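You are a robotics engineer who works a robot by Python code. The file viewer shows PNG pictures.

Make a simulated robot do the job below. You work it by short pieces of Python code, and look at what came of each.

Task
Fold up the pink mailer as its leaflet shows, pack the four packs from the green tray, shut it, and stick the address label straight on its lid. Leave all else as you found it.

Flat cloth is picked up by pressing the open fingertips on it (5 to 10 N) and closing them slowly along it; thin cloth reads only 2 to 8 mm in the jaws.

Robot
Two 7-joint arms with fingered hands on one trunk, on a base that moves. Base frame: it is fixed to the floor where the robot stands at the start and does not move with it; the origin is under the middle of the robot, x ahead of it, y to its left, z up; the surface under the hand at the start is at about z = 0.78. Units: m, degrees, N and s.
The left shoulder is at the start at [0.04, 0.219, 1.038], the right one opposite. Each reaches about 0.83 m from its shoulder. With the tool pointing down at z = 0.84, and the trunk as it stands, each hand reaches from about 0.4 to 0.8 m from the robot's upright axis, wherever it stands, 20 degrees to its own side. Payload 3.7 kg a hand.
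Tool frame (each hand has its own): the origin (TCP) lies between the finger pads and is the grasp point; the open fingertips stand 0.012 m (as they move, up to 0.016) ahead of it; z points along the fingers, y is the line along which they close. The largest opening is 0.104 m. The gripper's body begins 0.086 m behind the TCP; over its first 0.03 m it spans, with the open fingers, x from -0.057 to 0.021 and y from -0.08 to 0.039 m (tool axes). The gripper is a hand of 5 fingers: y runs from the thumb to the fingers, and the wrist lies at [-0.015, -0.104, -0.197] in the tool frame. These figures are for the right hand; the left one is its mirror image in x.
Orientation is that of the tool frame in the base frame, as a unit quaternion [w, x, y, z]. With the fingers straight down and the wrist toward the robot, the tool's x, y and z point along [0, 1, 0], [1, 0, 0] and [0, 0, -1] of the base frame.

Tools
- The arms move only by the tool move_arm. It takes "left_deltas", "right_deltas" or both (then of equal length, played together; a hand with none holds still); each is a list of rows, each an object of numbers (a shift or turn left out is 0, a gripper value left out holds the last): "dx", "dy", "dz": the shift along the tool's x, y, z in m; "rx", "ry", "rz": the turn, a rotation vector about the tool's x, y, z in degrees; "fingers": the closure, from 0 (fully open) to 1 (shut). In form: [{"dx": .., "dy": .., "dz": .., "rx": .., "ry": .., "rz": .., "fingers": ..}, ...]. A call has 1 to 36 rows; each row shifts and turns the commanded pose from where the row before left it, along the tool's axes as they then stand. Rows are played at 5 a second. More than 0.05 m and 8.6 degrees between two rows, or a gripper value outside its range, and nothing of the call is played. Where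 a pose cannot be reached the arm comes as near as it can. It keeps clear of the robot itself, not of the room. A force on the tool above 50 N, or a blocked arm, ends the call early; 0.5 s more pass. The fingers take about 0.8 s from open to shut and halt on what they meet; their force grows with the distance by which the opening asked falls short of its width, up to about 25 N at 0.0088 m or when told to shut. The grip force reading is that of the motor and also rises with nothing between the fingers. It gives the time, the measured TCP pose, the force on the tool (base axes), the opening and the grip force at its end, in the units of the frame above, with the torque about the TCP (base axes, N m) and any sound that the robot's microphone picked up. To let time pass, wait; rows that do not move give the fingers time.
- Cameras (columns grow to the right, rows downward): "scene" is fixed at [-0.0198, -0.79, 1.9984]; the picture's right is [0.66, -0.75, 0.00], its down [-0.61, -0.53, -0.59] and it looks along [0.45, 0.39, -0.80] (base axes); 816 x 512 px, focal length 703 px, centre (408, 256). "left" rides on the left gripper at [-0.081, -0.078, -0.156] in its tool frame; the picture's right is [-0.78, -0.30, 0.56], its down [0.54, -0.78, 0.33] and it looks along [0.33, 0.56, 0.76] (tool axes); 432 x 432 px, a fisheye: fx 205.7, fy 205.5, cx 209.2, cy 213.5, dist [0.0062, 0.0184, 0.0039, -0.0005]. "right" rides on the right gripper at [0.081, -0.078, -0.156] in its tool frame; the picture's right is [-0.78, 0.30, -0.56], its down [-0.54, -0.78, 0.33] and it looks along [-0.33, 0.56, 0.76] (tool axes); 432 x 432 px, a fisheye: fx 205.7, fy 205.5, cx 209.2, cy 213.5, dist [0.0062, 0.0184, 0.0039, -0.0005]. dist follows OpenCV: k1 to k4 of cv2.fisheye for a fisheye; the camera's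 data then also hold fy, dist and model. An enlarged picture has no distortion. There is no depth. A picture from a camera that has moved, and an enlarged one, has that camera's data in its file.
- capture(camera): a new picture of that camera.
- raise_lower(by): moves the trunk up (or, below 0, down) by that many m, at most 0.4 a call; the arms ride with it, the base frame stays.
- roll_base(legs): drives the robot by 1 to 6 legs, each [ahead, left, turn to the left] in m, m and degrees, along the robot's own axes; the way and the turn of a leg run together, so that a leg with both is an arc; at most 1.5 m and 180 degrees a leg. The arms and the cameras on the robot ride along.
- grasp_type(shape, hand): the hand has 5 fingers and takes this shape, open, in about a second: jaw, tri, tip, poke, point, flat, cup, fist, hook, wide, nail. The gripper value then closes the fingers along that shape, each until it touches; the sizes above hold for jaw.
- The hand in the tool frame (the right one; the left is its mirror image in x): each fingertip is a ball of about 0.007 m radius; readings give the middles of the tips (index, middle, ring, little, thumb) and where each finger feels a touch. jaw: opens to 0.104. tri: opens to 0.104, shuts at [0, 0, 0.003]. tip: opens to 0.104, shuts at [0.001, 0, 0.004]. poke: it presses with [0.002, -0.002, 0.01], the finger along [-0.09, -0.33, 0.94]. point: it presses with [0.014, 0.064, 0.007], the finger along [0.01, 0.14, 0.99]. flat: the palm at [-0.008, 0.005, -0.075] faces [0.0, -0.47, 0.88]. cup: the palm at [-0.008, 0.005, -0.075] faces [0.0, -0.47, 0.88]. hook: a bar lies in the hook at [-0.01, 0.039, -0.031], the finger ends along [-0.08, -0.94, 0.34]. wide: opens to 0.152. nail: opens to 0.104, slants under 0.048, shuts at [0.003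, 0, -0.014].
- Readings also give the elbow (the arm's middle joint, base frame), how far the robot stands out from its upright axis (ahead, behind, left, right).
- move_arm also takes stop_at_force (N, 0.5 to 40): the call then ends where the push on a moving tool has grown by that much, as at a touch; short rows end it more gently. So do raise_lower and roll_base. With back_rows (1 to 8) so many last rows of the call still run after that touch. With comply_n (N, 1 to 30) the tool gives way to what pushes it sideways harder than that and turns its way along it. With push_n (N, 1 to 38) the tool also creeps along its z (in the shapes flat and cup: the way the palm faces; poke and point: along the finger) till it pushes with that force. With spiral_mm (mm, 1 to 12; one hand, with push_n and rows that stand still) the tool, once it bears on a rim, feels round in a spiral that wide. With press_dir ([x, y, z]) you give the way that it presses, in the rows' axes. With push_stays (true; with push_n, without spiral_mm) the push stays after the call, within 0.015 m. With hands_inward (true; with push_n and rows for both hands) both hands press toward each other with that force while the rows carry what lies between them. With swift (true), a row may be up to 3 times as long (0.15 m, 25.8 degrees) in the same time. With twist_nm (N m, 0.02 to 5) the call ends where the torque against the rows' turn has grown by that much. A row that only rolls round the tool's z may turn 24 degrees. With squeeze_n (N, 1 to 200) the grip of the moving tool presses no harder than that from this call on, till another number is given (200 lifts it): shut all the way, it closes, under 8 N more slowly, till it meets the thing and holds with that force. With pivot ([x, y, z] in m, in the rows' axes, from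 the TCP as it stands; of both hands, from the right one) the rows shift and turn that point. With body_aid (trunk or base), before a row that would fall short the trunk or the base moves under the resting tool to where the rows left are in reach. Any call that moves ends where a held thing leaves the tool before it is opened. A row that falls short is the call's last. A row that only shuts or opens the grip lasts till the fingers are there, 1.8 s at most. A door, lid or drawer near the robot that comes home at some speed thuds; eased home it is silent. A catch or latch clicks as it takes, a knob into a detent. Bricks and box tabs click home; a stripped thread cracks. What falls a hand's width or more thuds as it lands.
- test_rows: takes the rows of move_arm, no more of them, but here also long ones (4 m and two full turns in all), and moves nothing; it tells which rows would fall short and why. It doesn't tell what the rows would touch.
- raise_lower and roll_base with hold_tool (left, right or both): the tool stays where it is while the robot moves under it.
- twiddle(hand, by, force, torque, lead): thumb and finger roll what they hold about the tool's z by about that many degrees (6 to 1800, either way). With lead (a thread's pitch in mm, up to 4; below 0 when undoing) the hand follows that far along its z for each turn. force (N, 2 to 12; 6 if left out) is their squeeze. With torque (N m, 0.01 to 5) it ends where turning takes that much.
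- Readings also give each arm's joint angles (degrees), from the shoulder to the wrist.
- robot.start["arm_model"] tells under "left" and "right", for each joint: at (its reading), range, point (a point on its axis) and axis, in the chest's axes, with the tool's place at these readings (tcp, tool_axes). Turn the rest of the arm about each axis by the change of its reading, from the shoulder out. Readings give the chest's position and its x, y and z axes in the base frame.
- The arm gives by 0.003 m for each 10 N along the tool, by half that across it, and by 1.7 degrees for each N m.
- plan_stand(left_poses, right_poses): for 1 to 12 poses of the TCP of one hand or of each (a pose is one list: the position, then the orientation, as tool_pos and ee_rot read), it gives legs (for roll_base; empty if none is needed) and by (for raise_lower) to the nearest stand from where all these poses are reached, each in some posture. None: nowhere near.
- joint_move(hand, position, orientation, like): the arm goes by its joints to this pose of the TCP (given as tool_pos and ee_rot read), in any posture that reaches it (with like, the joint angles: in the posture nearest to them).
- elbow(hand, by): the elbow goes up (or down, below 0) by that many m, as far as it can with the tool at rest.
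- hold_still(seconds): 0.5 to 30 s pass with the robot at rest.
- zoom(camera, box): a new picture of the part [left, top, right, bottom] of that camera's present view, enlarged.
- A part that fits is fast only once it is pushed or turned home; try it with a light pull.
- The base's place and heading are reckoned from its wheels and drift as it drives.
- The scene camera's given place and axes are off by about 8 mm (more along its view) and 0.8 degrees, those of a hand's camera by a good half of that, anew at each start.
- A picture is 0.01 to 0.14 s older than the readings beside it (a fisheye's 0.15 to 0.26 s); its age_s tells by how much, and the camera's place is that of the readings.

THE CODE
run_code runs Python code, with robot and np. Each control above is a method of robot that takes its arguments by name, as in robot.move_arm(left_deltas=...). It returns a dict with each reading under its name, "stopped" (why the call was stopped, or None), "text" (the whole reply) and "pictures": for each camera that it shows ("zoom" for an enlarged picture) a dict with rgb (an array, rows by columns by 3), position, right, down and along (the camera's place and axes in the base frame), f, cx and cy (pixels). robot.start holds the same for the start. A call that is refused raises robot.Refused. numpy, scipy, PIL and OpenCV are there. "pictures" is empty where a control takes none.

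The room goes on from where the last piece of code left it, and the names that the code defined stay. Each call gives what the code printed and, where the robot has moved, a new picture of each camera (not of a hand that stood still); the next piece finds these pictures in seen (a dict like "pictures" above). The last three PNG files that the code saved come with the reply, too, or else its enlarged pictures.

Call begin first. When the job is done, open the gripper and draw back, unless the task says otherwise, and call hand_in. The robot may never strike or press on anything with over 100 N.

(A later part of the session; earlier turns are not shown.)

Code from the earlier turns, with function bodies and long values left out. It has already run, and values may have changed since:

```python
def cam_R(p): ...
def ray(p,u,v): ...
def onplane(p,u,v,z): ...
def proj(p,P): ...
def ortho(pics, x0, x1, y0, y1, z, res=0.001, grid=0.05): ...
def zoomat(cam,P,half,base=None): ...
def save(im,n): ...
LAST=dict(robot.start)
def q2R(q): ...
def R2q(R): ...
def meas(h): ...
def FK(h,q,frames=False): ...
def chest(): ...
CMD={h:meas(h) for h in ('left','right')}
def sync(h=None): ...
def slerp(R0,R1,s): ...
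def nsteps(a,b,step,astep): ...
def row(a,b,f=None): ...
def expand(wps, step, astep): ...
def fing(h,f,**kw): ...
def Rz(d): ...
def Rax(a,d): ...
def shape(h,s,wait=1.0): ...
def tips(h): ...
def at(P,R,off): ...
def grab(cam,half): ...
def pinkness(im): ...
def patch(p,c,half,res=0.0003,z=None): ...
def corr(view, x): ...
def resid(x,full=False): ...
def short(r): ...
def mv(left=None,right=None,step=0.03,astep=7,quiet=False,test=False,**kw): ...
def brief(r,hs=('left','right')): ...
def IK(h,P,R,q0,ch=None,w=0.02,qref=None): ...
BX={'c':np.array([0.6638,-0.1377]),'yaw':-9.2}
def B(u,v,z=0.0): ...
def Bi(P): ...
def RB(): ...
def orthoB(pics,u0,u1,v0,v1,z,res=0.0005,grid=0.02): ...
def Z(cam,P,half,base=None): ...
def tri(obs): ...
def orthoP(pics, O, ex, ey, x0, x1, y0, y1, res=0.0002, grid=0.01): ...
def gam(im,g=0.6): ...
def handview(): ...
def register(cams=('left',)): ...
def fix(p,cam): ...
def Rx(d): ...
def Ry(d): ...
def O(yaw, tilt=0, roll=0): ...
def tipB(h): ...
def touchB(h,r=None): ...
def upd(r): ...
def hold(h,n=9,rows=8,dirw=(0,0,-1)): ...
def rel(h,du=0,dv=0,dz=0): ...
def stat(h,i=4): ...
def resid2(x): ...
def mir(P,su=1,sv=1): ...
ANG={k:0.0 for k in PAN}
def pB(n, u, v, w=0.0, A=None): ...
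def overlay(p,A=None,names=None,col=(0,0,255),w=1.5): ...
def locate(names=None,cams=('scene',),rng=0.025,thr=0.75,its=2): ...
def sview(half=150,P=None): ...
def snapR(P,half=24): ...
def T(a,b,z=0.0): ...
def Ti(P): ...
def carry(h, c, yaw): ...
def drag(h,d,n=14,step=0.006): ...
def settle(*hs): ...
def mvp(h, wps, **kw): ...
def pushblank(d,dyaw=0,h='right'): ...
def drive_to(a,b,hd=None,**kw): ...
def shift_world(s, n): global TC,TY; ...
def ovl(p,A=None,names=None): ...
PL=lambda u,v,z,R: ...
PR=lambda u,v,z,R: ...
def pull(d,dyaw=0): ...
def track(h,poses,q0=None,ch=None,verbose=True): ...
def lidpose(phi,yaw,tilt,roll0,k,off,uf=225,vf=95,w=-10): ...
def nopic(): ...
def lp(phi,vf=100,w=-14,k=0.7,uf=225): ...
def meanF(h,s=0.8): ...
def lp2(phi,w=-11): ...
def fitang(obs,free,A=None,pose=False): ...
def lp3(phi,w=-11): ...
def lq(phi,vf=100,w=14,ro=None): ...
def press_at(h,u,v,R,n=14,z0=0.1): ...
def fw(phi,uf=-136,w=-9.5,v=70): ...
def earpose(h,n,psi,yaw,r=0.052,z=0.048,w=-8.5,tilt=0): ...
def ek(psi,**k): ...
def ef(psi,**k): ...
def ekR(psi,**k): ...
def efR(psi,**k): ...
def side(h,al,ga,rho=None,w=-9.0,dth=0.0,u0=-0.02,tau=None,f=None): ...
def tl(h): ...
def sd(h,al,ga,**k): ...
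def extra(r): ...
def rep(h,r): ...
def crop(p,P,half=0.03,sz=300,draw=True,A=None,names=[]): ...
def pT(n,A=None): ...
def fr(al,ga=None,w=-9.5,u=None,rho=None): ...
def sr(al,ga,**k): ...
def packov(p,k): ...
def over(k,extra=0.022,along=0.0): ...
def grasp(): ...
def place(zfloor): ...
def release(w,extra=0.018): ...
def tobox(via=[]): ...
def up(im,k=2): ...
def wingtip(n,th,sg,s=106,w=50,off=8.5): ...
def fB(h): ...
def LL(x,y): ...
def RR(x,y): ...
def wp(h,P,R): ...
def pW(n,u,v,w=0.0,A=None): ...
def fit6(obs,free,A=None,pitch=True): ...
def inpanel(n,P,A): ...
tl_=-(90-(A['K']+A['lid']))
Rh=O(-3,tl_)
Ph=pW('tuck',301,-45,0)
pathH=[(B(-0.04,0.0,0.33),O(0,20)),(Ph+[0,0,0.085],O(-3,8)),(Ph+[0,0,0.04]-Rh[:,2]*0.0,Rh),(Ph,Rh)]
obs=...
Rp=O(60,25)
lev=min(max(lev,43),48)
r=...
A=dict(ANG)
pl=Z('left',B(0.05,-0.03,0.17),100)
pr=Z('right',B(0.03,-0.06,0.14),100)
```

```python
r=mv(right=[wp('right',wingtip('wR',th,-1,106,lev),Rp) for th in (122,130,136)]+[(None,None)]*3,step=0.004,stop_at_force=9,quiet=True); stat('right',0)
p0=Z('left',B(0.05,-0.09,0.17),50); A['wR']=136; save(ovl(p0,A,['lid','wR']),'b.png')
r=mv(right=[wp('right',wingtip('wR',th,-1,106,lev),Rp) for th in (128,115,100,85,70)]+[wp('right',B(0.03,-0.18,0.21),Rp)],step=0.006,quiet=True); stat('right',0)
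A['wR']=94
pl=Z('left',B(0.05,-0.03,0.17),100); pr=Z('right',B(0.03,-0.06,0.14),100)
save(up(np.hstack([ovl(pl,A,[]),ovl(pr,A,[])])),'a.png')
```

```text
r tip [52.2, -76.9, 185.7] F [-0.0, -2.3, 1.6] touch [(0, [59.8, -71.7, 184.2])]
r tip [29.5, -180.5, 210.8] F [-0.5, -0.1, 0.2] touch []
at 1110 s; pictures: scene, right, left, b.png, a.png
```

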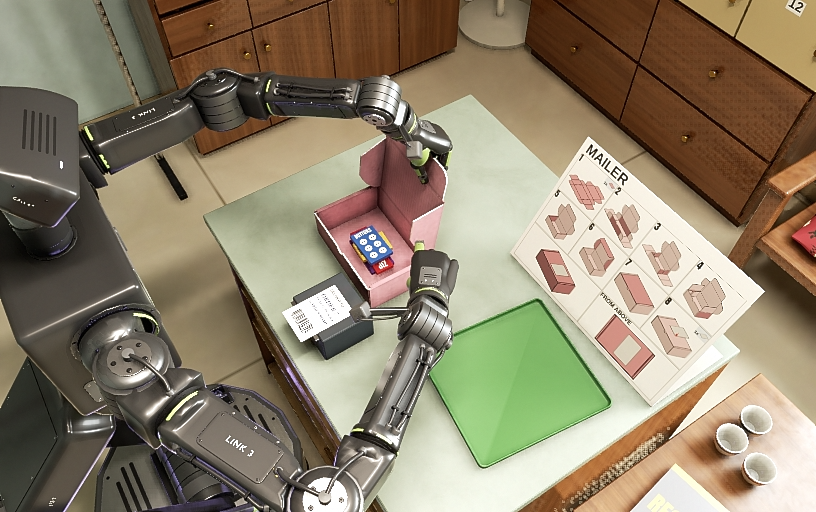

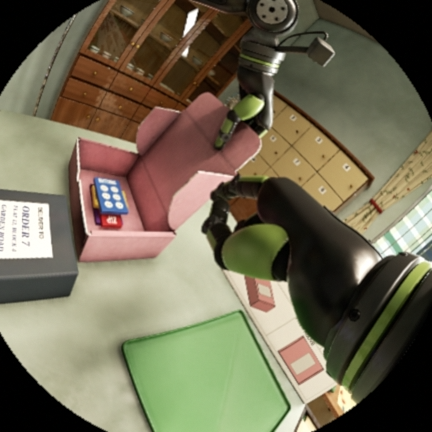

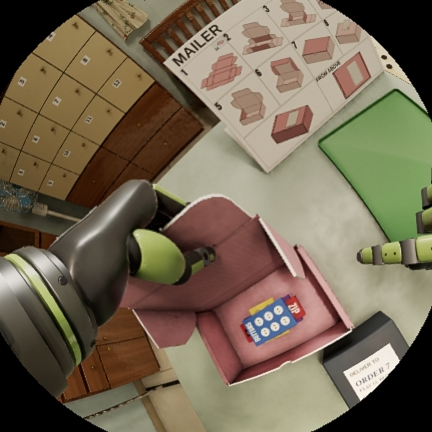

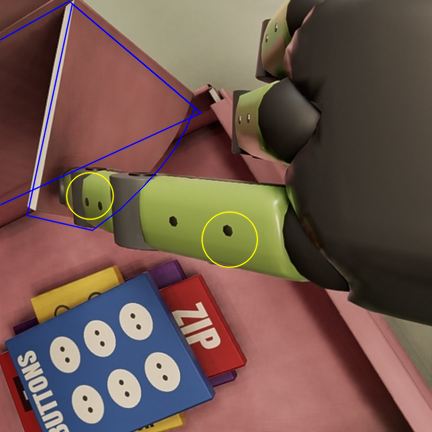

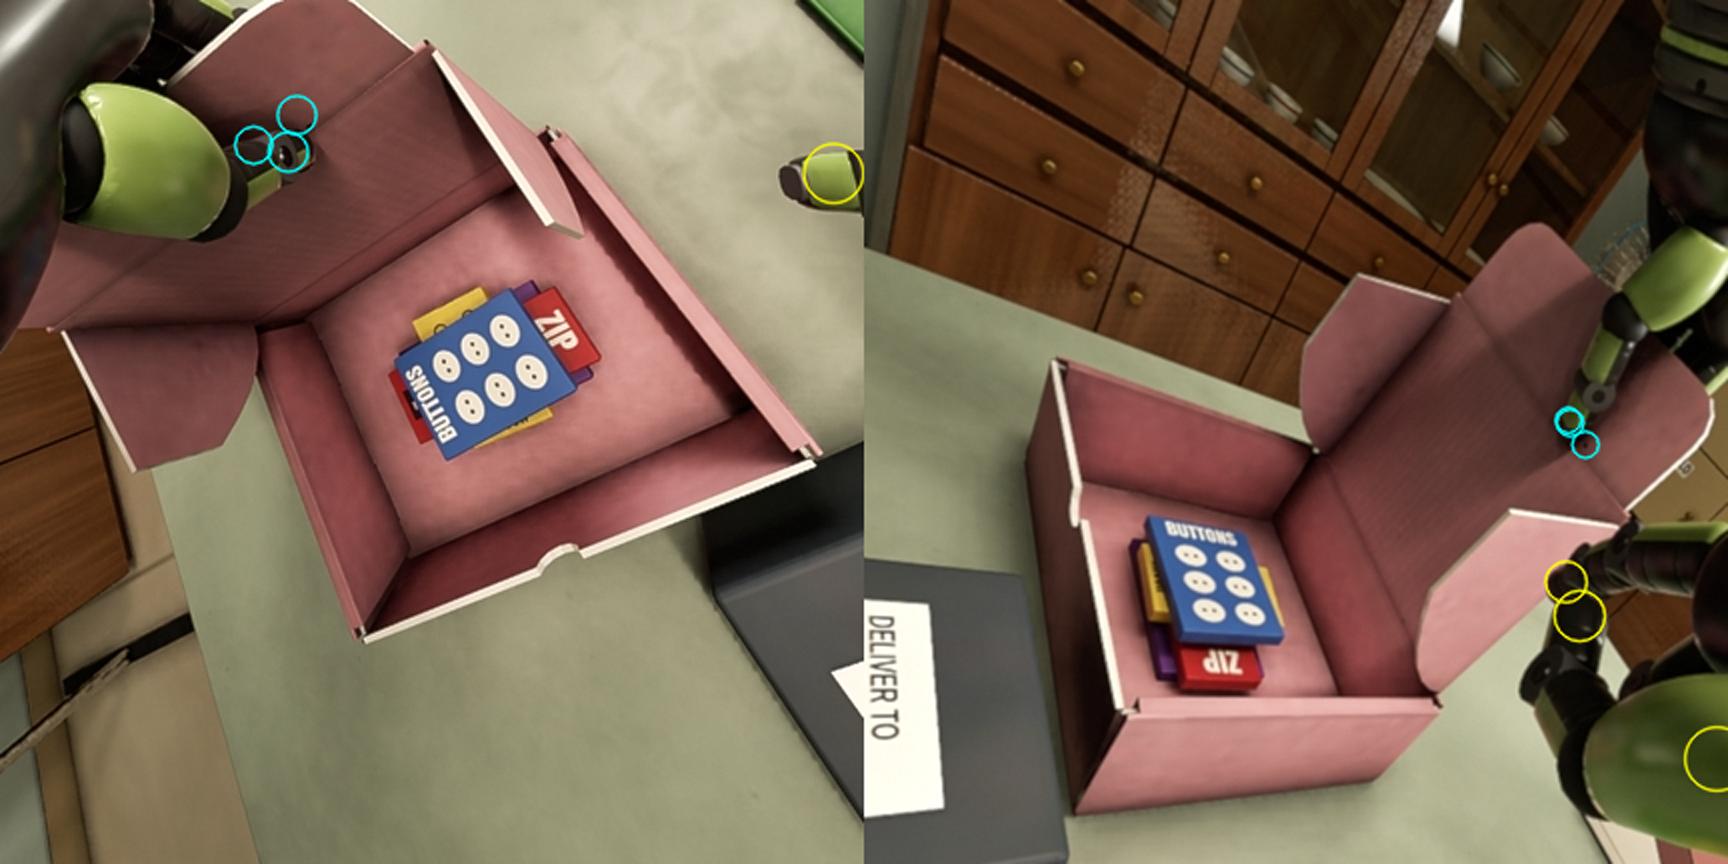

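```python
obs=[(pl,'wR',262,-166,0,*LL(548,226)),(pl,'wR',210,-166,-1.5,*LL(583,238)),(pl,'lid',291,-104.5,0,*LL(427,42)),(pl,'K',146,-112.5,0,*LL(550,130)),(pl,'F',-146,-112.5,0,*LL(815,461)),(pl,'F',-146,112.5,0,*LL(364,639)),(pl,'wL',262,166,0,*LL(133,470)),(pl,'lid',291,104.5,0,*LL(48,330)),
 (pr,'F',-146,112.5,0,*RR(1055,364)),(pr,'F',-146,-112.5,0,*RR(1120,710)),(pr,'base',-75,-116,-1.5,*RR(1077,813)),(pr,'base',75,-116,-1.5,*RR(1374,780)),(pr,'wL',262,166,0,*RR(1358,276)),(pr,'wR',262,-166,0,*RR(1512,511)),(pr,'K',146,112.5,0,*RR(1315,448))]
A=fit6(obs,['lid','wL','K','wR','F'],A); ANG.update(A)
for nm,o in {'ridge front outer':[(pl,*LL(822,452)),(pr,*RR(1140,713))],'ridge front inner':[(pl,*LL(799,447)),(pr,*RR(1142,699))],'ridge back outer':[(pl,*LL(562,133)),(pr,*RR(1438,712))],'ridge back inner':[(pl,*LL(553,146)),(pr,*RR(1432,698))]}.items():
    P,e=tri(o); print(nm,np.round(Bi(P)*1000,1),e)
print([np.round(Ti(B(-0.078,v)),3) for v in (-0.118,-0.05)])
save(up(np.hstack([ovl(pl,A,['F','K','lid','tuck','wL','wR','rR']),ovl(pr,A,['F','K','lid','tuck','wL','wR','rR'])])),'a.png')
```

```text
{'lid': -10.1, 'wL': 98.2, 'K': 91.1, 'wR': 94.8, 'F': 86.4} res [-0.0, -1.3, 1.5, -0.1, -0.7, -1.0, 0.7, 0.4, -0.4, -1.0, -0.4, 1.6, 0.5, 0.8, -0.6, -0.4, 0.2, -1.3, 0.4, -2.0, 0.0, 1.0, 0.5, 0.7, 0.3, 0.0, -1.7, -2.4, 0.9, 2.2] [ 0.5971 -0.1483] yaw -16.69 pitch -0.04
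ridge front outer [ -75.6 -117.5   76.8] [1.4 1.4]
ridge front inner [ -73.  -111.3   75.8] [0.4 0.4]
ridge back outer [  69.9 -117.1   74.2] [1.4 1.4]
ridge back inner [  66.7 -109.9   77.5] [1.6 1.6]
[array([0.184, 0.415]), array([0.186, 0.347])]
at 1110 s; pictures: a.png
```

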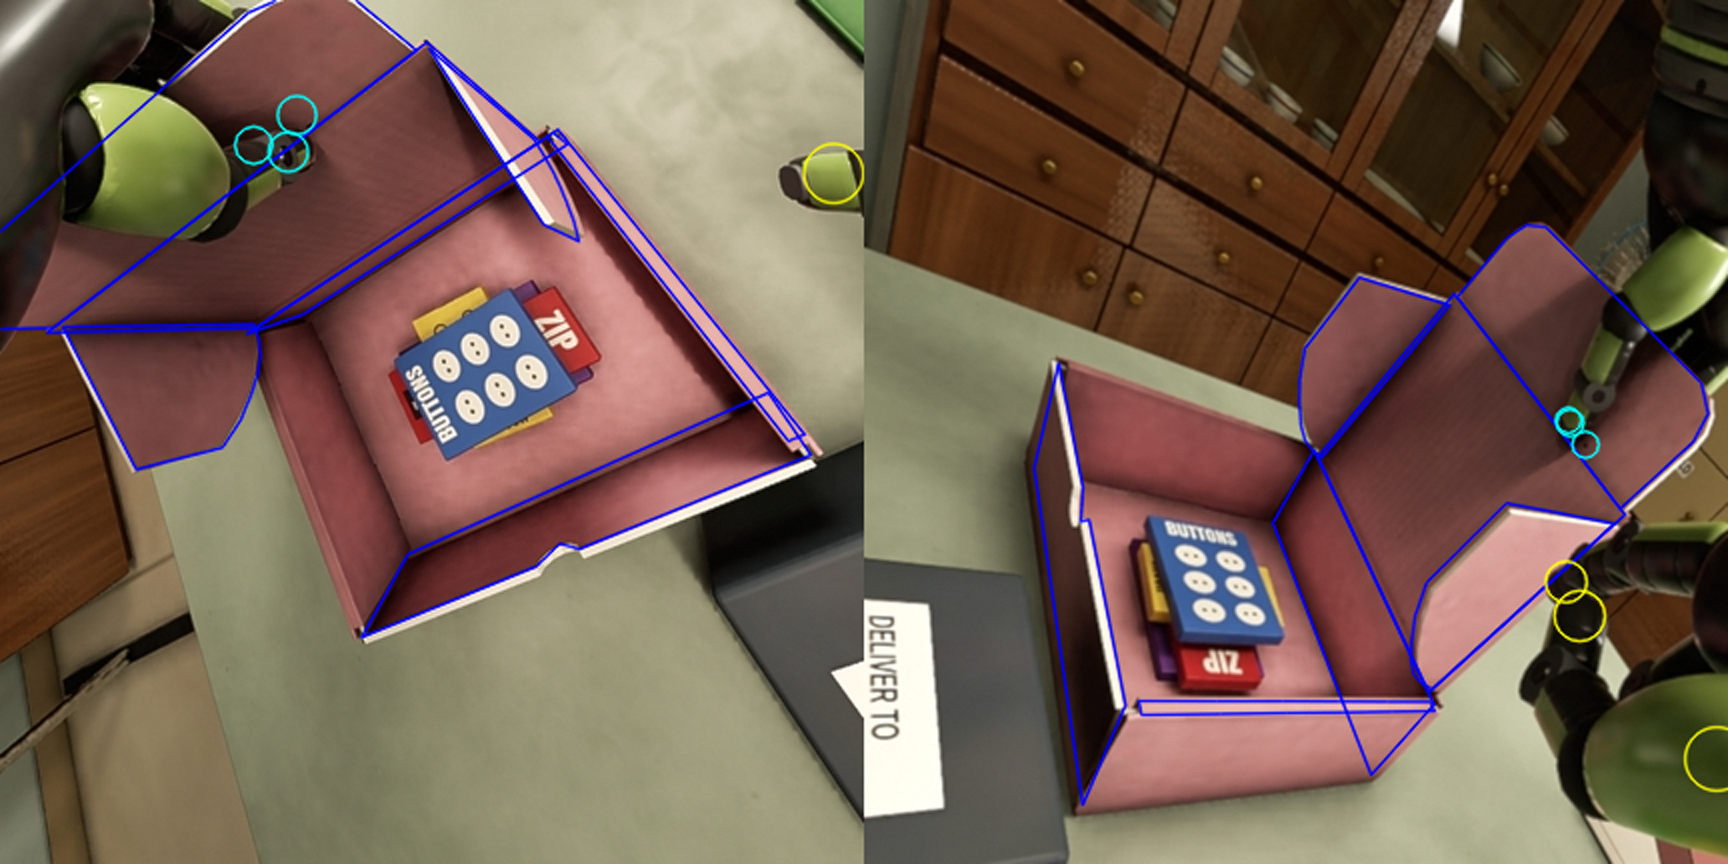

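```python
BX['pitch']=0
Rr=O(88,0)
track('right',[wp('right',B(-0.02,-0.15,0.14),Rr),wp('right',B(-0.02,-0.1155,0.083),Rr)]);
r=mvp('right',[wp('right',B(-0.01,-0.17,0.17),O(75,12)),wp('right',B(-0.022,-0.125,0.12),Rr),wp('right',B(-0.022,-0.1155,0.096),Rr)],step=0.02)
brief(r,('right',))
r=mv(right=[rel('right',0,0,-0.02)],step=0.001,stop_at_force=2.0,quiet=True); stat('right',0)
pl=Z('left',B(-0.022,-0.115,0.08),36); pr=Z('right',B(-0.022,-0.115,0.08),36)
save(up(np.hstack([ovl(pl,A,[]),ovl(pr,A,[])])),'a.png')
```

```text
[ 69  42 -56  75 102 -85 -58] err 0 mm 0 d elbow [-0.26 -0.43  0.27] wrist [ 0.   -0.32  0.34]
[ 63  38 -55  75  96 -80 -58] err 0 mm 0 d elbow [-0.26 -0.41  0.24] wrist [ 0.   -0.28  0.28]
t=1113.7 stop=
 r p=[0.5331, -0.3174, 0.8763] err=[-2.5, 0.3, 1.1] 0.2d F=[-0.1, 0.1, -0.4] gap=0.0 grip=0.1 q=[83, 44, -90, 78, 118, -64, -62]
  left_touch: [[-0.0119, 0.0043, 0.0034], [0.0097, 0.0015, 0.0026], [0.0276, -0.0017, 0.0001], [0.041, -0.0023, -0.0128], [-0.002, -0.0001, 0.0023]]
t=1118.1 stop=stopped in row 19 (right hand): the force on the tool changed by as much as was asked; the commanded pose now 
 r p=[0.5347, -0.3182, 0.8597] err=[-0.9, -0.5, 4.5] 0.2d F=[-0.7, -0.5, 0.2] gap=0.0 grip=0.1 q=[81, 44, -89, 77, 117, -63, -63]
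  left_touch: [[-0.0062, 0.004, 0.0035], [0.0106, 0.0018, 0.003], [0.0264, 0.0004, 0.0007], None, [0.0005, 0.0009, 0.0021]]
  right_touch: [[0.0139, 0.069, 0.0047], None, None, None, None]
r tip [-22.5, -117.1, 80.9] F [-0.5, -0.7, 0.2] touch [(0, [-22.5, -111.2, 75.7])]
at 1118 s; pictures: scene, right, a.png
```

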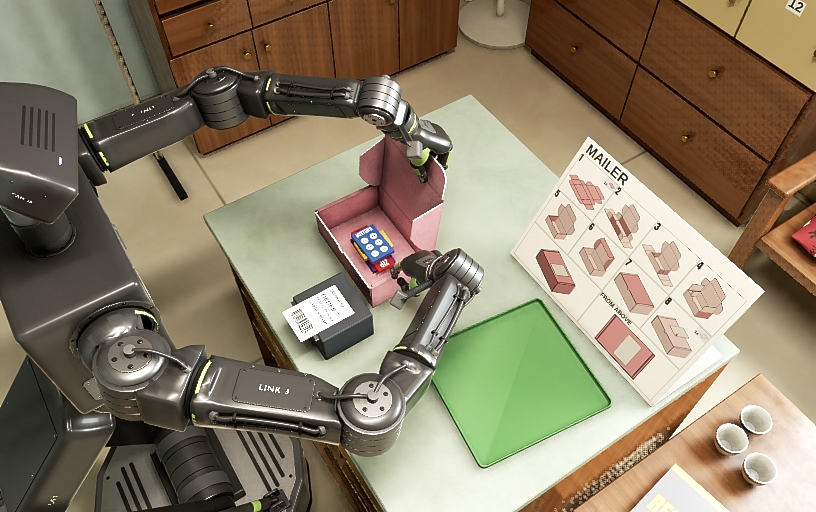

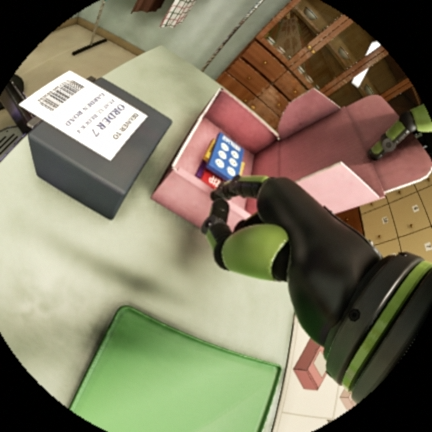

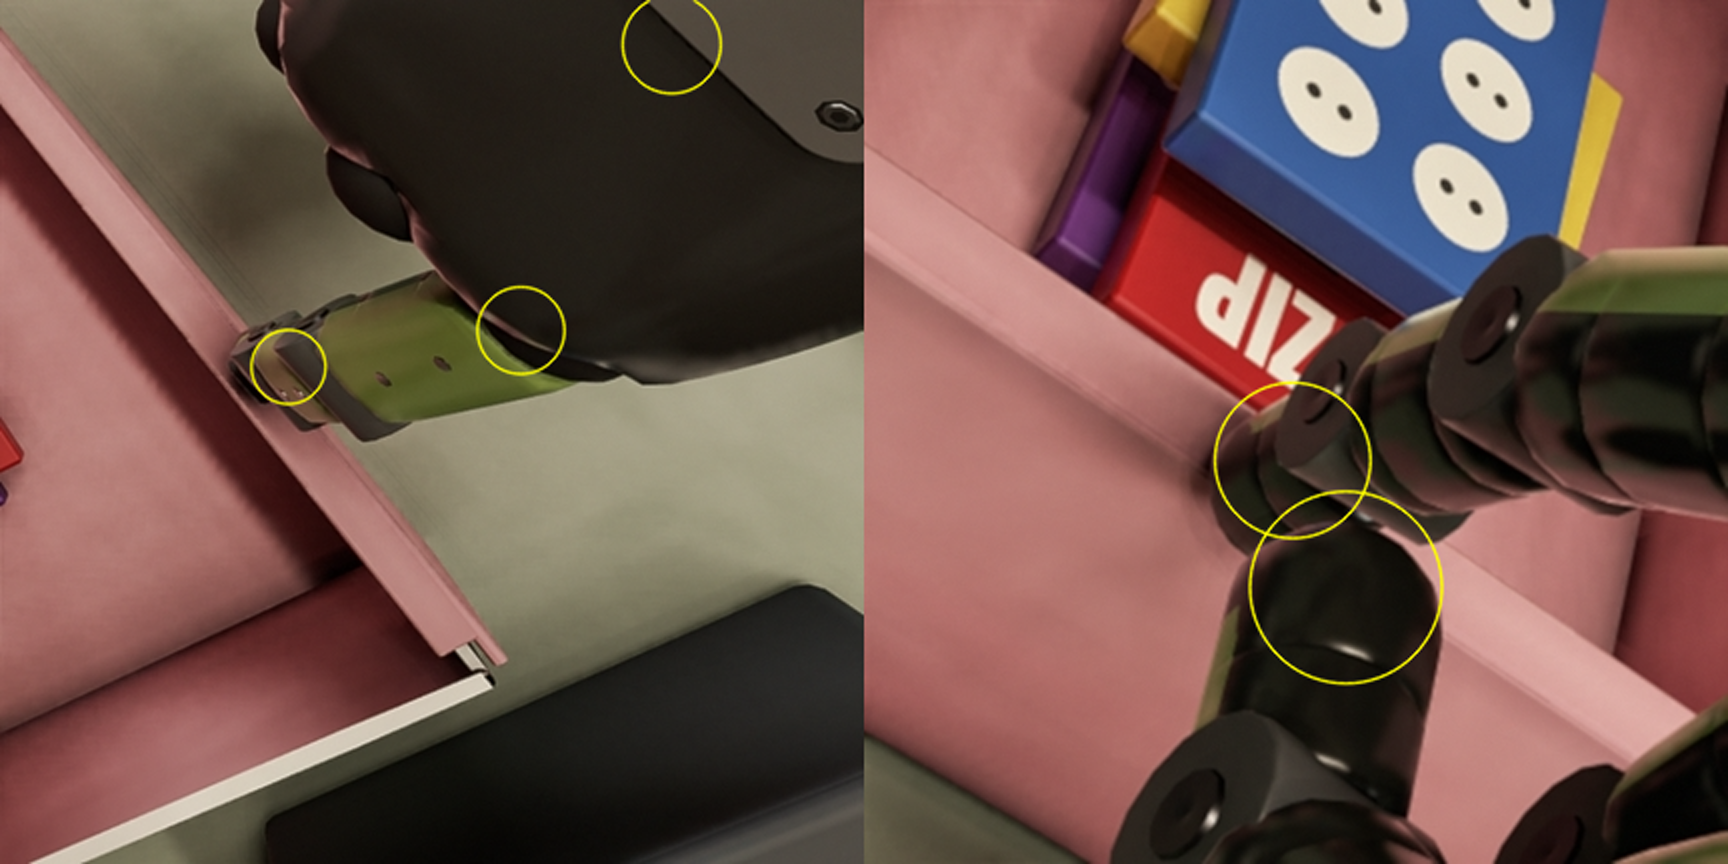

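```python
r=hold('right',6,rows=6); stat('right',0)
r=hold('right',12,rows=8); stat('right',0); extra(r)
pl=Z('left',B(-0.022,-0.115,0.08),36); pr=Z('right',B(-0.022,-0.115,0.08),36)
save(up(np.hstack([ovl(pl,A,[]),ovl(pr,A,[])])),'a.png')
```

```text
t=1119.8 stop=
 r p=[0.5357, -0.3181, 0.8588] err=[0.0, 0.0, 0.0] 0.0d F=[-1.0, -1.8, 6.6] gap=0.0 grip=0.1 q=[80, 44, -89, 77, 118, -63, -64]
  left_mean force: [0.17, 0.23, 0.83]
  left_touch: [[-0.0078, 0.0039, 0.0043], [0.0097, 0.0023, 0.0024], [0.027, -0.0001, 0.0017], None, [0.0002, 0.0001, 0.0018]]
  right_mean force: [-0.41, -1.41, 4.97]
  right_still pressing with: 6
  right_touch: [[0.015, 0.0686, 0.005], None, None, None, None]
r tip [-21.6, -116.8, 80.9] F [-0.4, -2.0, 6.6] touch [(0, [-22.7, -111.1, 75.4])]
t=1121.7 stop=
 r p=[0.5345, -0.3174, 0.8577] err=[0.0, 0.0, 0.0] 0.0d F=[-2.6, -3.5, 12.3] gap=0.0959 grip=0.1 q=[80, 44, -88, 76, 118, -63, -65]
  left_mean force: [0.45, 1.21, 0.24]
  left_touch: [[-0.0066, 0.0041, 0.0037], [0.0095, 0.0013, 0.0028], [0.027, -0.0014, 0.0011], None, [-0.0008, 0.0001, 0.002]]
  right_mean force: [-1.67, -2.91, 10.29]
  right_still pressing with: 12
  right_touch: [[0.0149, 0.0688, 0.0054], None, None, None, None]
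r tip [-22.8, -116.4, 80.7] F [-1.5, -4.1, 12.3] touch [(0, [-23.8, -110.5, 74.9])]
at 1122 s; pictures: scene, right, a.png
```

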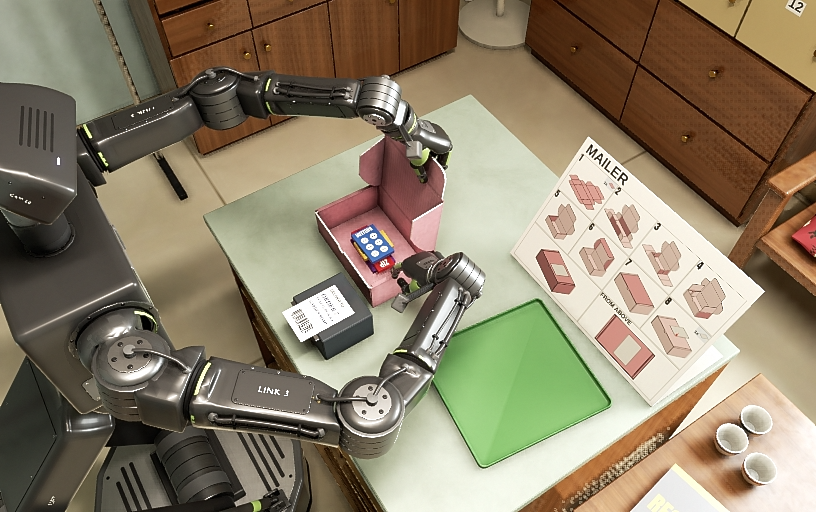

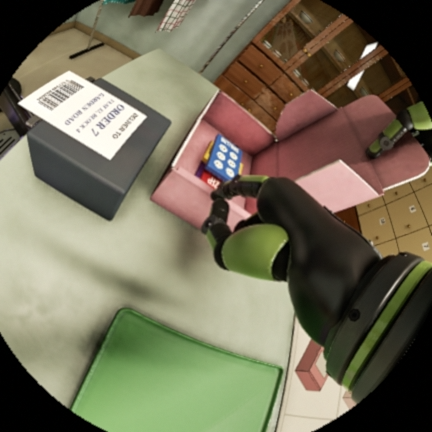

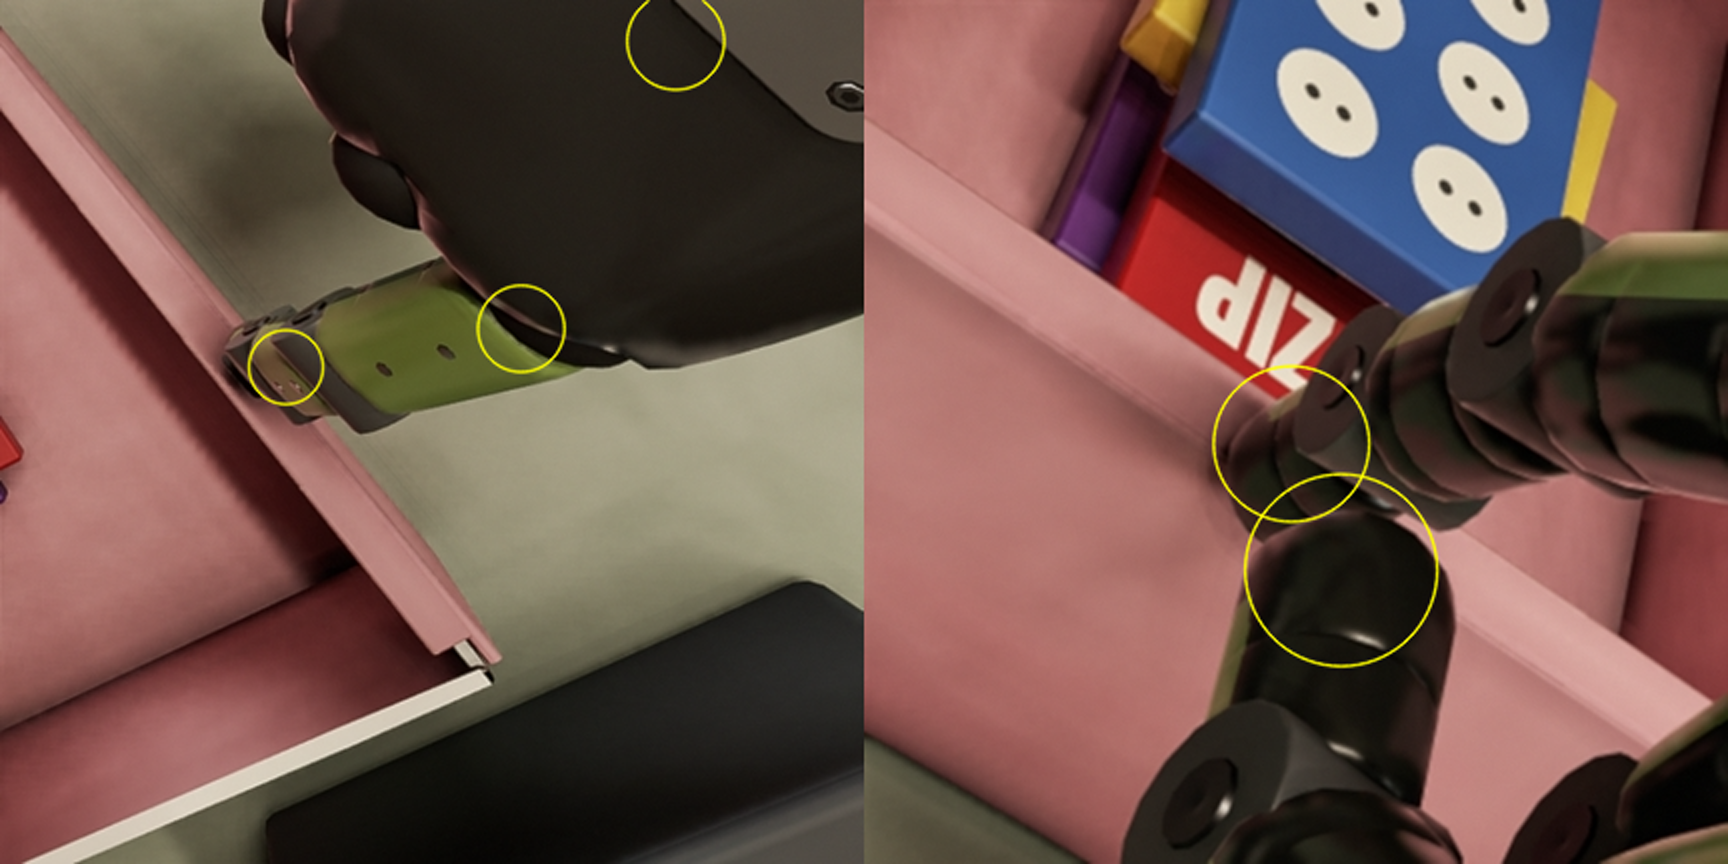

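```python
p0,R0=meas('left'); print(inpanel('tuck',p0,ANG),np.round(RB().T@R0,2))
r=mv(left=[(None,None,0.9),(None,None,0.8),(None,None),(None,None)],quiet=True)
up_=(pW('tuck',356,-45,0)-pW('tuck',291,-45,0))/0.065
cur=inpanel('tuck',p0,ANG)[0]
r=mv(left=[(CMD['left'][0]+up_*(291+46-cur)/1000,None)],step=0.006,quiet=True)
r=mv(left=[(None,None,0.88),(None,None,0.94),(None,None,1.0),(None,None),(None,None),(None,None)],quiet=True)
print(LAST['left_finger_gap'],LAST['left_grip_force'],tl('left'),fB('left'),fB('right'))
p0,R0=meas('left'); print(inpanel('tuck',p0+0.0025*R0[:,2],ANG))
pl=Z('left',B(0.05,-0.03,0.17),100); pr=Z('right',B(0.07,-0.03,0.2),70)
save(up(np.hstack([ovl(pl,A,['F','K','lid','tuck','wL','wR']),ovl(pr,A,['F','K','lid','tuck','wL','wR'])])),'a.png')
```

```text
[300.1 -42.9   3.8] [[ 0.11  0.99 -0.1 ]
 [ 0.99 -0.11  0.01]
 [ 0.   -0.11 -0.99]]
0.0021 25.2 [(0, [103.1, -48.2, 261.0]), (1, [102.7, -31.1, 260.6]), (2, [103.4, -15.1, 263.7]), (4, [100.0, -41.8, 261.8])] [-0.4, 0.9, 0.6] [-0.6, -4.3, 13.4]
[336.2 -41.    2.5]
at 1128 s; pictures: scene, right, left, a.png
```

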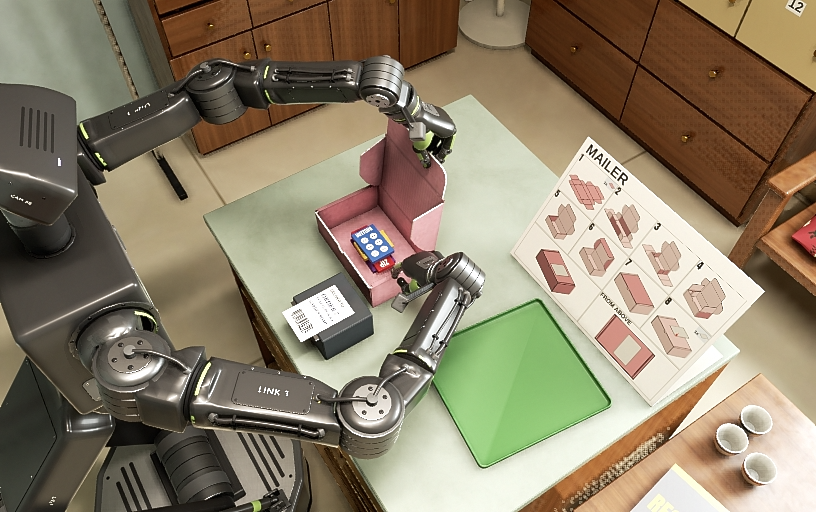

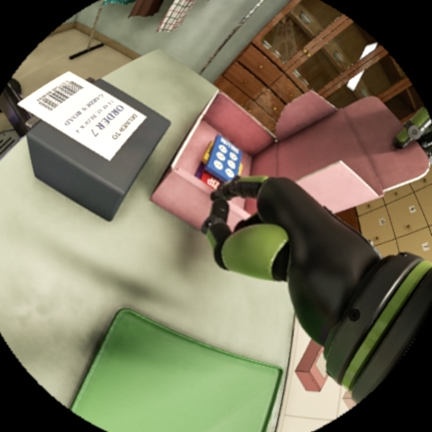

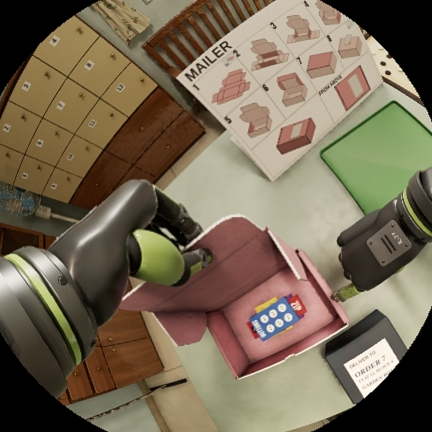

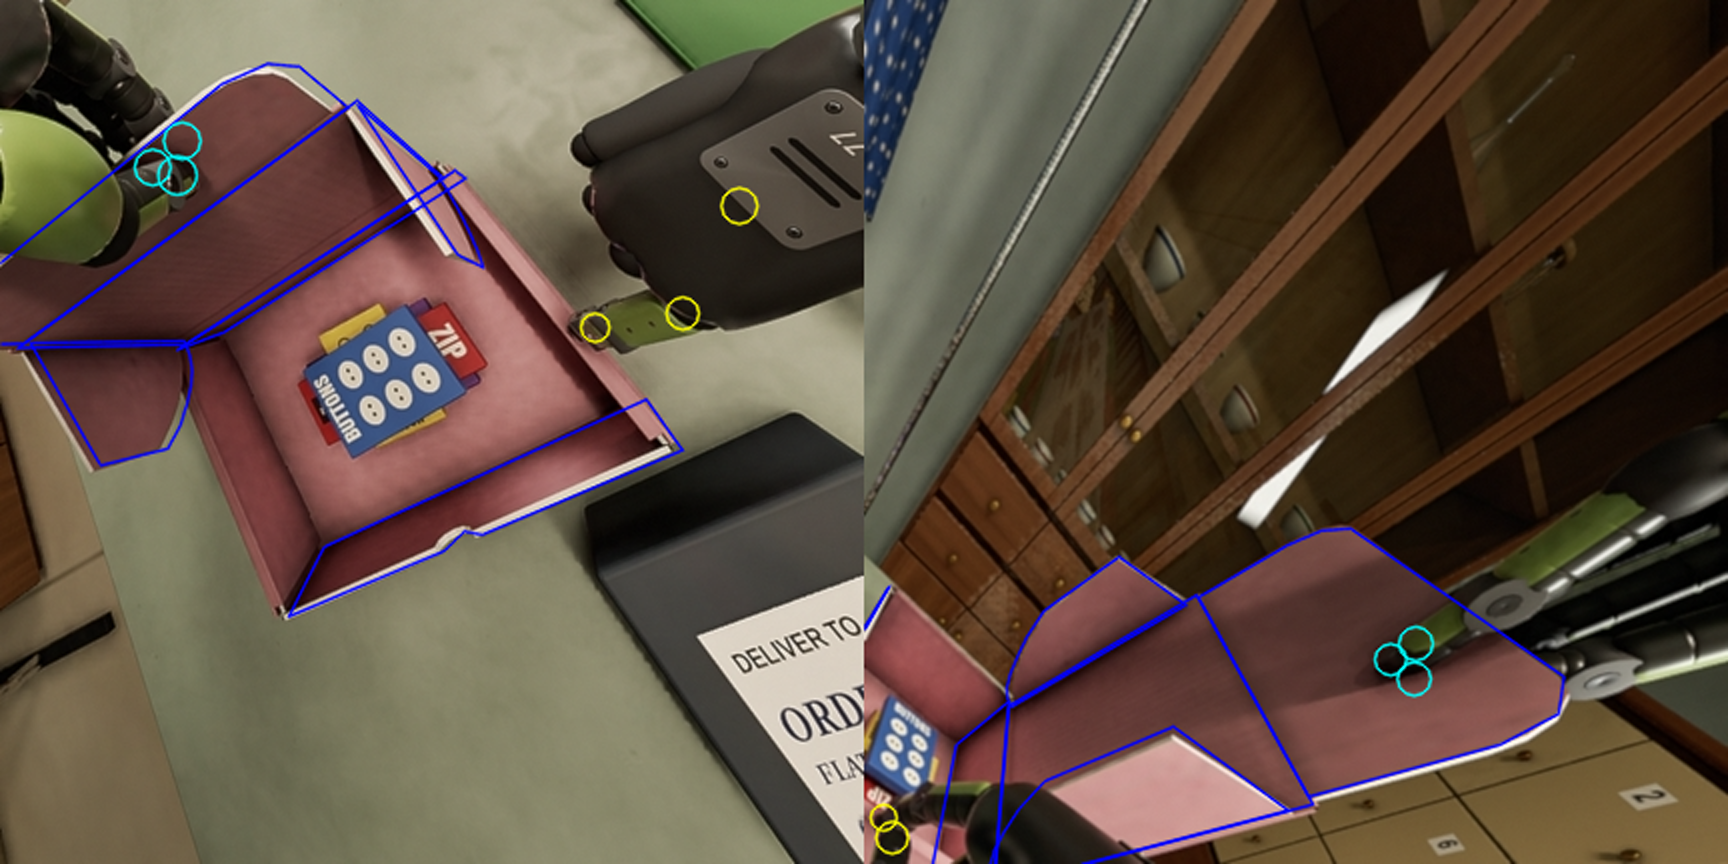

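```python
p0,R0=meas('left'); C0=p0+0.0025*R0[:,2]; CB=Bi(C0); H=Bi(pW('lid',146,-41,0))
L0=np.hypot(CB[0]-H[0],CB[2]-H[2]); ell=L0-0.145; print(np.round(H,4),np.round(CB,4),ell)
zB=RB().T@R0[:,2]; tilt0=np.degrees(np.arctan2(zB[0],-zB[2])); vax=RB()[:,1].copy(); print(tilt0)
def tuckpose(th,beta,gam,extra=0.0):
    t=np.radians(th); L=np.hypot(0.145+ell*np.cos(t),ell*np.sin(t))-extra
    psi=beta-np.degrees(np.arctan2(ell*np.sin(t),0.145+ell*np.cos(t)))
    C=B(H[0]-L*np.sin(np.radians(beta)),CB[1],H[2]+L*np.cos(np.radians(beta)))
    R=Rax(vax,-(psi+th+gam-tilt0))@R0
    return (C-0.0025*R[:,2],R)
plan=[(3,-5,12,0),(10,-2,22,0.0003),(20,0,22,0.0008),(32,0,20,0.001),(45,0,15,0.001),(60,0,10,0.001),(75,0,3,0.001),(90,0,-4,0.001),(102,0,-10,0.001)]
track('left',[tuckpose(*q) for q in plan]);
for q in plan[:5]:
    r=mv(left=[tuckpose(*q)],step=0.003,astep=3,quiet=True); print(q,fB('left'),fB('right'),LAST['left_finger_gap'],np.round(LAST['left_wrist_torque'],2))
    if r['bad'] or np.linalg.norm(LAST['left_ft_force'])>16: break
def setA(th,beta):
    t=np.radians(th); A=dict(ANG); A['tuck']=th; A['lid']=90-A['K']+beta-np.degrees(np.arctan2(ell*np.sin(t),0.145+ell*np.cos(t))); return A
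A=setA(45,0)
pl=Z('left',B(0.05,-0.03,0.17),100); pr=Z('right',B(0.07,-0.03,0.2),70)
save(up(np.hstack([ovl(pl,A,['F','K','lid','tuck','wL','wR']),ovl(pr,A,['F','K','lid','tuck','wL','wR'])])),'a.png')
```

```text
[ 0.0731 -0.041   0.073 ] [ 0.1002 -0.041   0.2613] 0.04526180933112392
-5.926877569112378
[ 93   6 -77  70  50 -78  55] err 0 mm 0 d elbow [-0.19  0.23  0.38] wrist [-0.04 -0.02  0.44]
[ 82  11 -72  89  22 -81  63] err 0 mm 0 d elbow [-0.2   0.25  0.32] wrist [-0.1  -0.02  0.39]
[ 69   9 -64  96   2 -81  59] err 0 mm 0 d elbow [-0.21  0.24  0.25] wrist [-0.13 -0.02  0.36]
[ 59   7 -58  98 -13 -77  53] err 0 mm 0 d elbow [-0.23  0.23  0.2 ] wrist [-0.14 -0.02  0.33]
[ 52   5 -55  99 -23 -72  52] err 0 mm 0 d elbow [-0.25  0.22  0.17] wrist [-0.15 -0.02  0.3 ]
[ 46   5 -55  99 -35 -64  55] err 0 mm 0 d elbow [-0.27  0.22  0.14] wrist [-0.15 -0.02  0.27]
[ 42   5 -55  97 -45 -59  60] err 0 mm 0 d elbow [-0.29  0.22  0.13] wrist [-0.15 -0.02  0.24]
[ 39   5 -56  94 -58 -54  69] err 0 mm 0 d elbow [-0.3   0.22  0.11] wrist [-0.15 -0.02  0.2 ]
[ 38   6 -57  90 -69 -53  79] err 0 mm 0 d elbow [-0.31  0.22  0.11] wrist [-0.15 -0.02  0.17]
(3, -5, 12, 0) [-0.6, 1.1, -2.3] [-1.7, -3.5, 12.7] 0.0016 [-0.02  0.09 -0.12]
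(10, -2, 22, 0.0003) [-2.9, 0.9, -0.3] [-1.5, -2.2, 12.3] 0.0013 [ 0.03  0.17 -0.19]
(20, 0, 22, 0.0008) [0.2, 1.7, -0.1] [-0.2, -1.5, 11.9] 0.0016 [ 0.13  0.2  -0.15]
(32, 0, 20, 0.001) [-0.8, 2.5, 1.7] [-0.5, -2.6, 13.1] 0.0016 [ 0.18  0.23 -0.16]
(45, 0, 15, 0.001) [-1.3, 2.5, 6.4] [-0.7, -3.3, 12.3] 0.0017 [ 0.12  0.17 -0.11]
at 1135 s; pictures: scene, right, left, a.png
```

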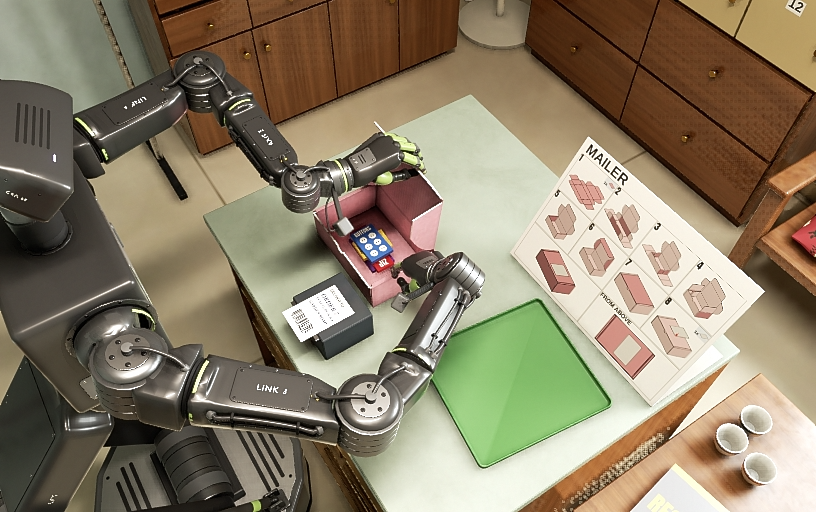

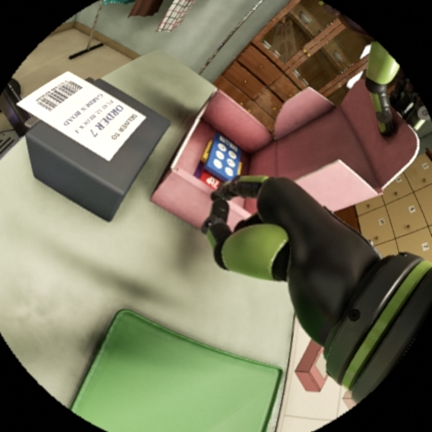

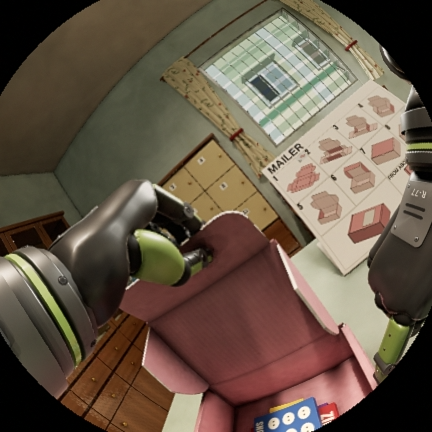

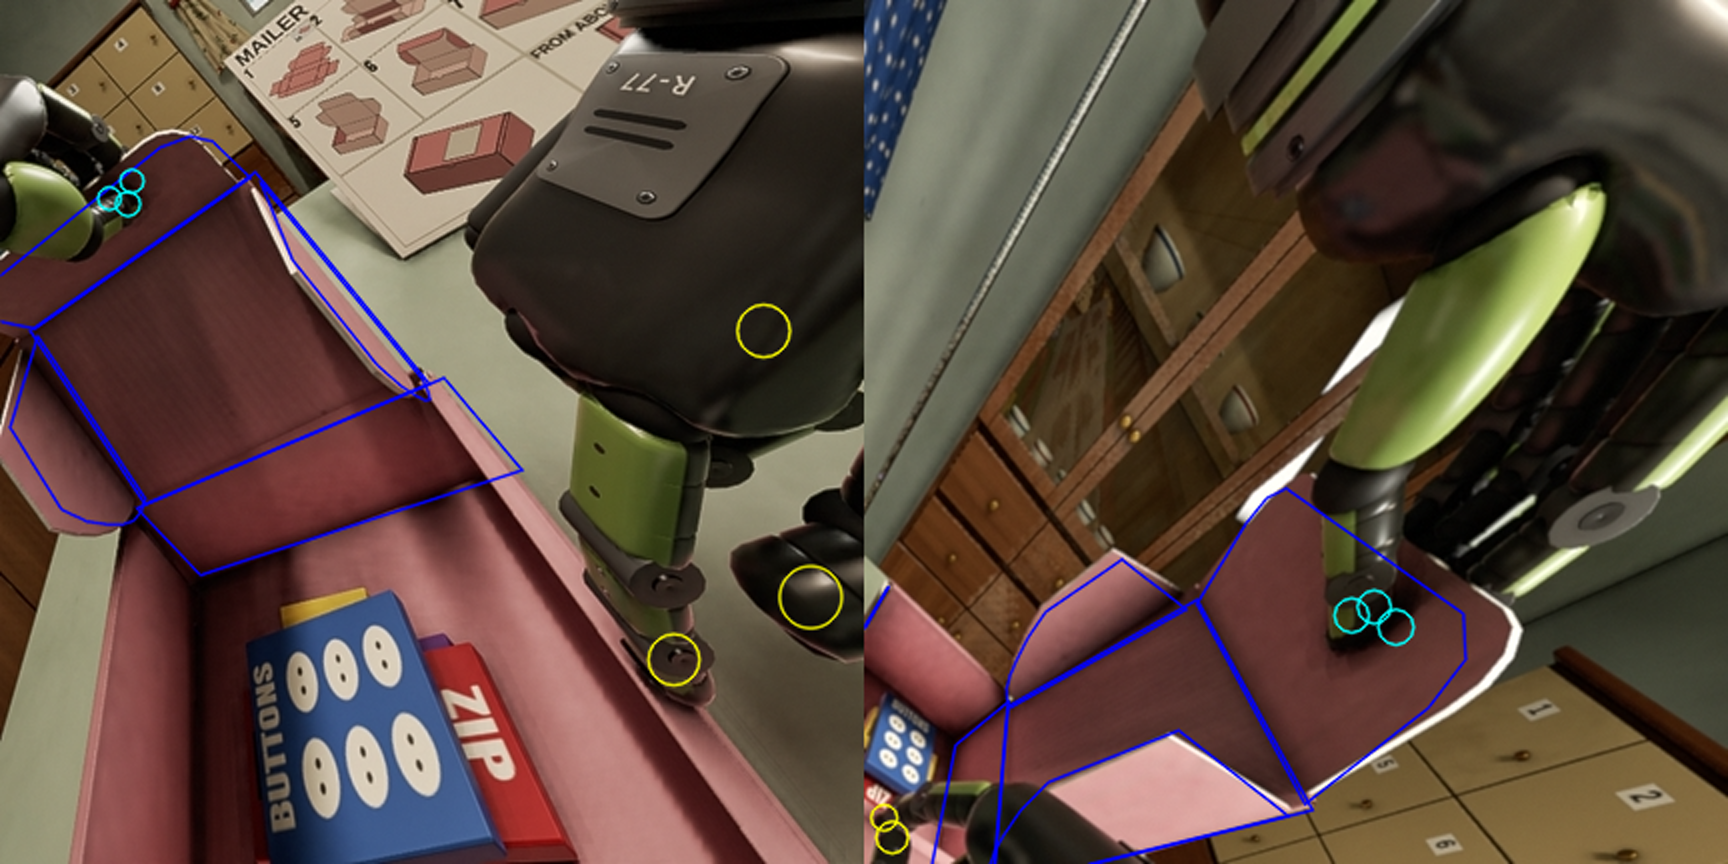

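```python
for q in [(60,0,8,0.002),(75,0,0,0.002),(85,0,-5,0.002)]:
    r=mv(left=[tuckpose(*q)],step=0.003,astep=3,quiet=True); print(q,fB('left'),fB('right'),LAST['left_finger_gap'],np.round(LAST['left_wrist_torque'],2),np.round(Bi(np.array(LAST['left_elbow'])),2))
    if r['bad'] or np.linalg.norm(LAST['left_ft_force'])>16: break
print(tl('left'))
A=setA(80,0)
pl=Z('left',B(0.06,-0.03,0.17),90); pr=Z('right',B(0.07,-0.03,0.2),70)
save(up(np.hstack([ovl(pl,A,['F','K','lid','tuck','wL','wR']),ovl(pr,A,['F','K','lid','tuck','wL','wR'])])),'a.png')
```

```text
(60, 0, 8, 0.002) [-1.0, 2.7, 8.6] [1.2, -3.5, 12.4] 0.002 [ 0.11  0.   -0.16] [-0.2   0.27  0.35]
(75, 0, 0, 0.002) [-1.3, 3.7, 7.1] [-0.5, -1.8, 12.1] 0.0023 [ 0.1  -0.02 -0.09] [-0.2   0.26  0.34]
(85, 0, -5, 0.002) [-1.4, 1.6, 7.2] [0.1, -1.7, 12.3] 0.0024 [ 0.06 -0.06 -0.07] [-0.2   0.25  0.32]
[(0, [76.0, -48.0, 233.8]), (1, [75.7, -30.1, 233.3]), (2, [70.8, -13.8, 234.9]), (4, [73.1, -40.4, 232.2])]
at 1139 s; pictures: scene, right, left, a.png
```

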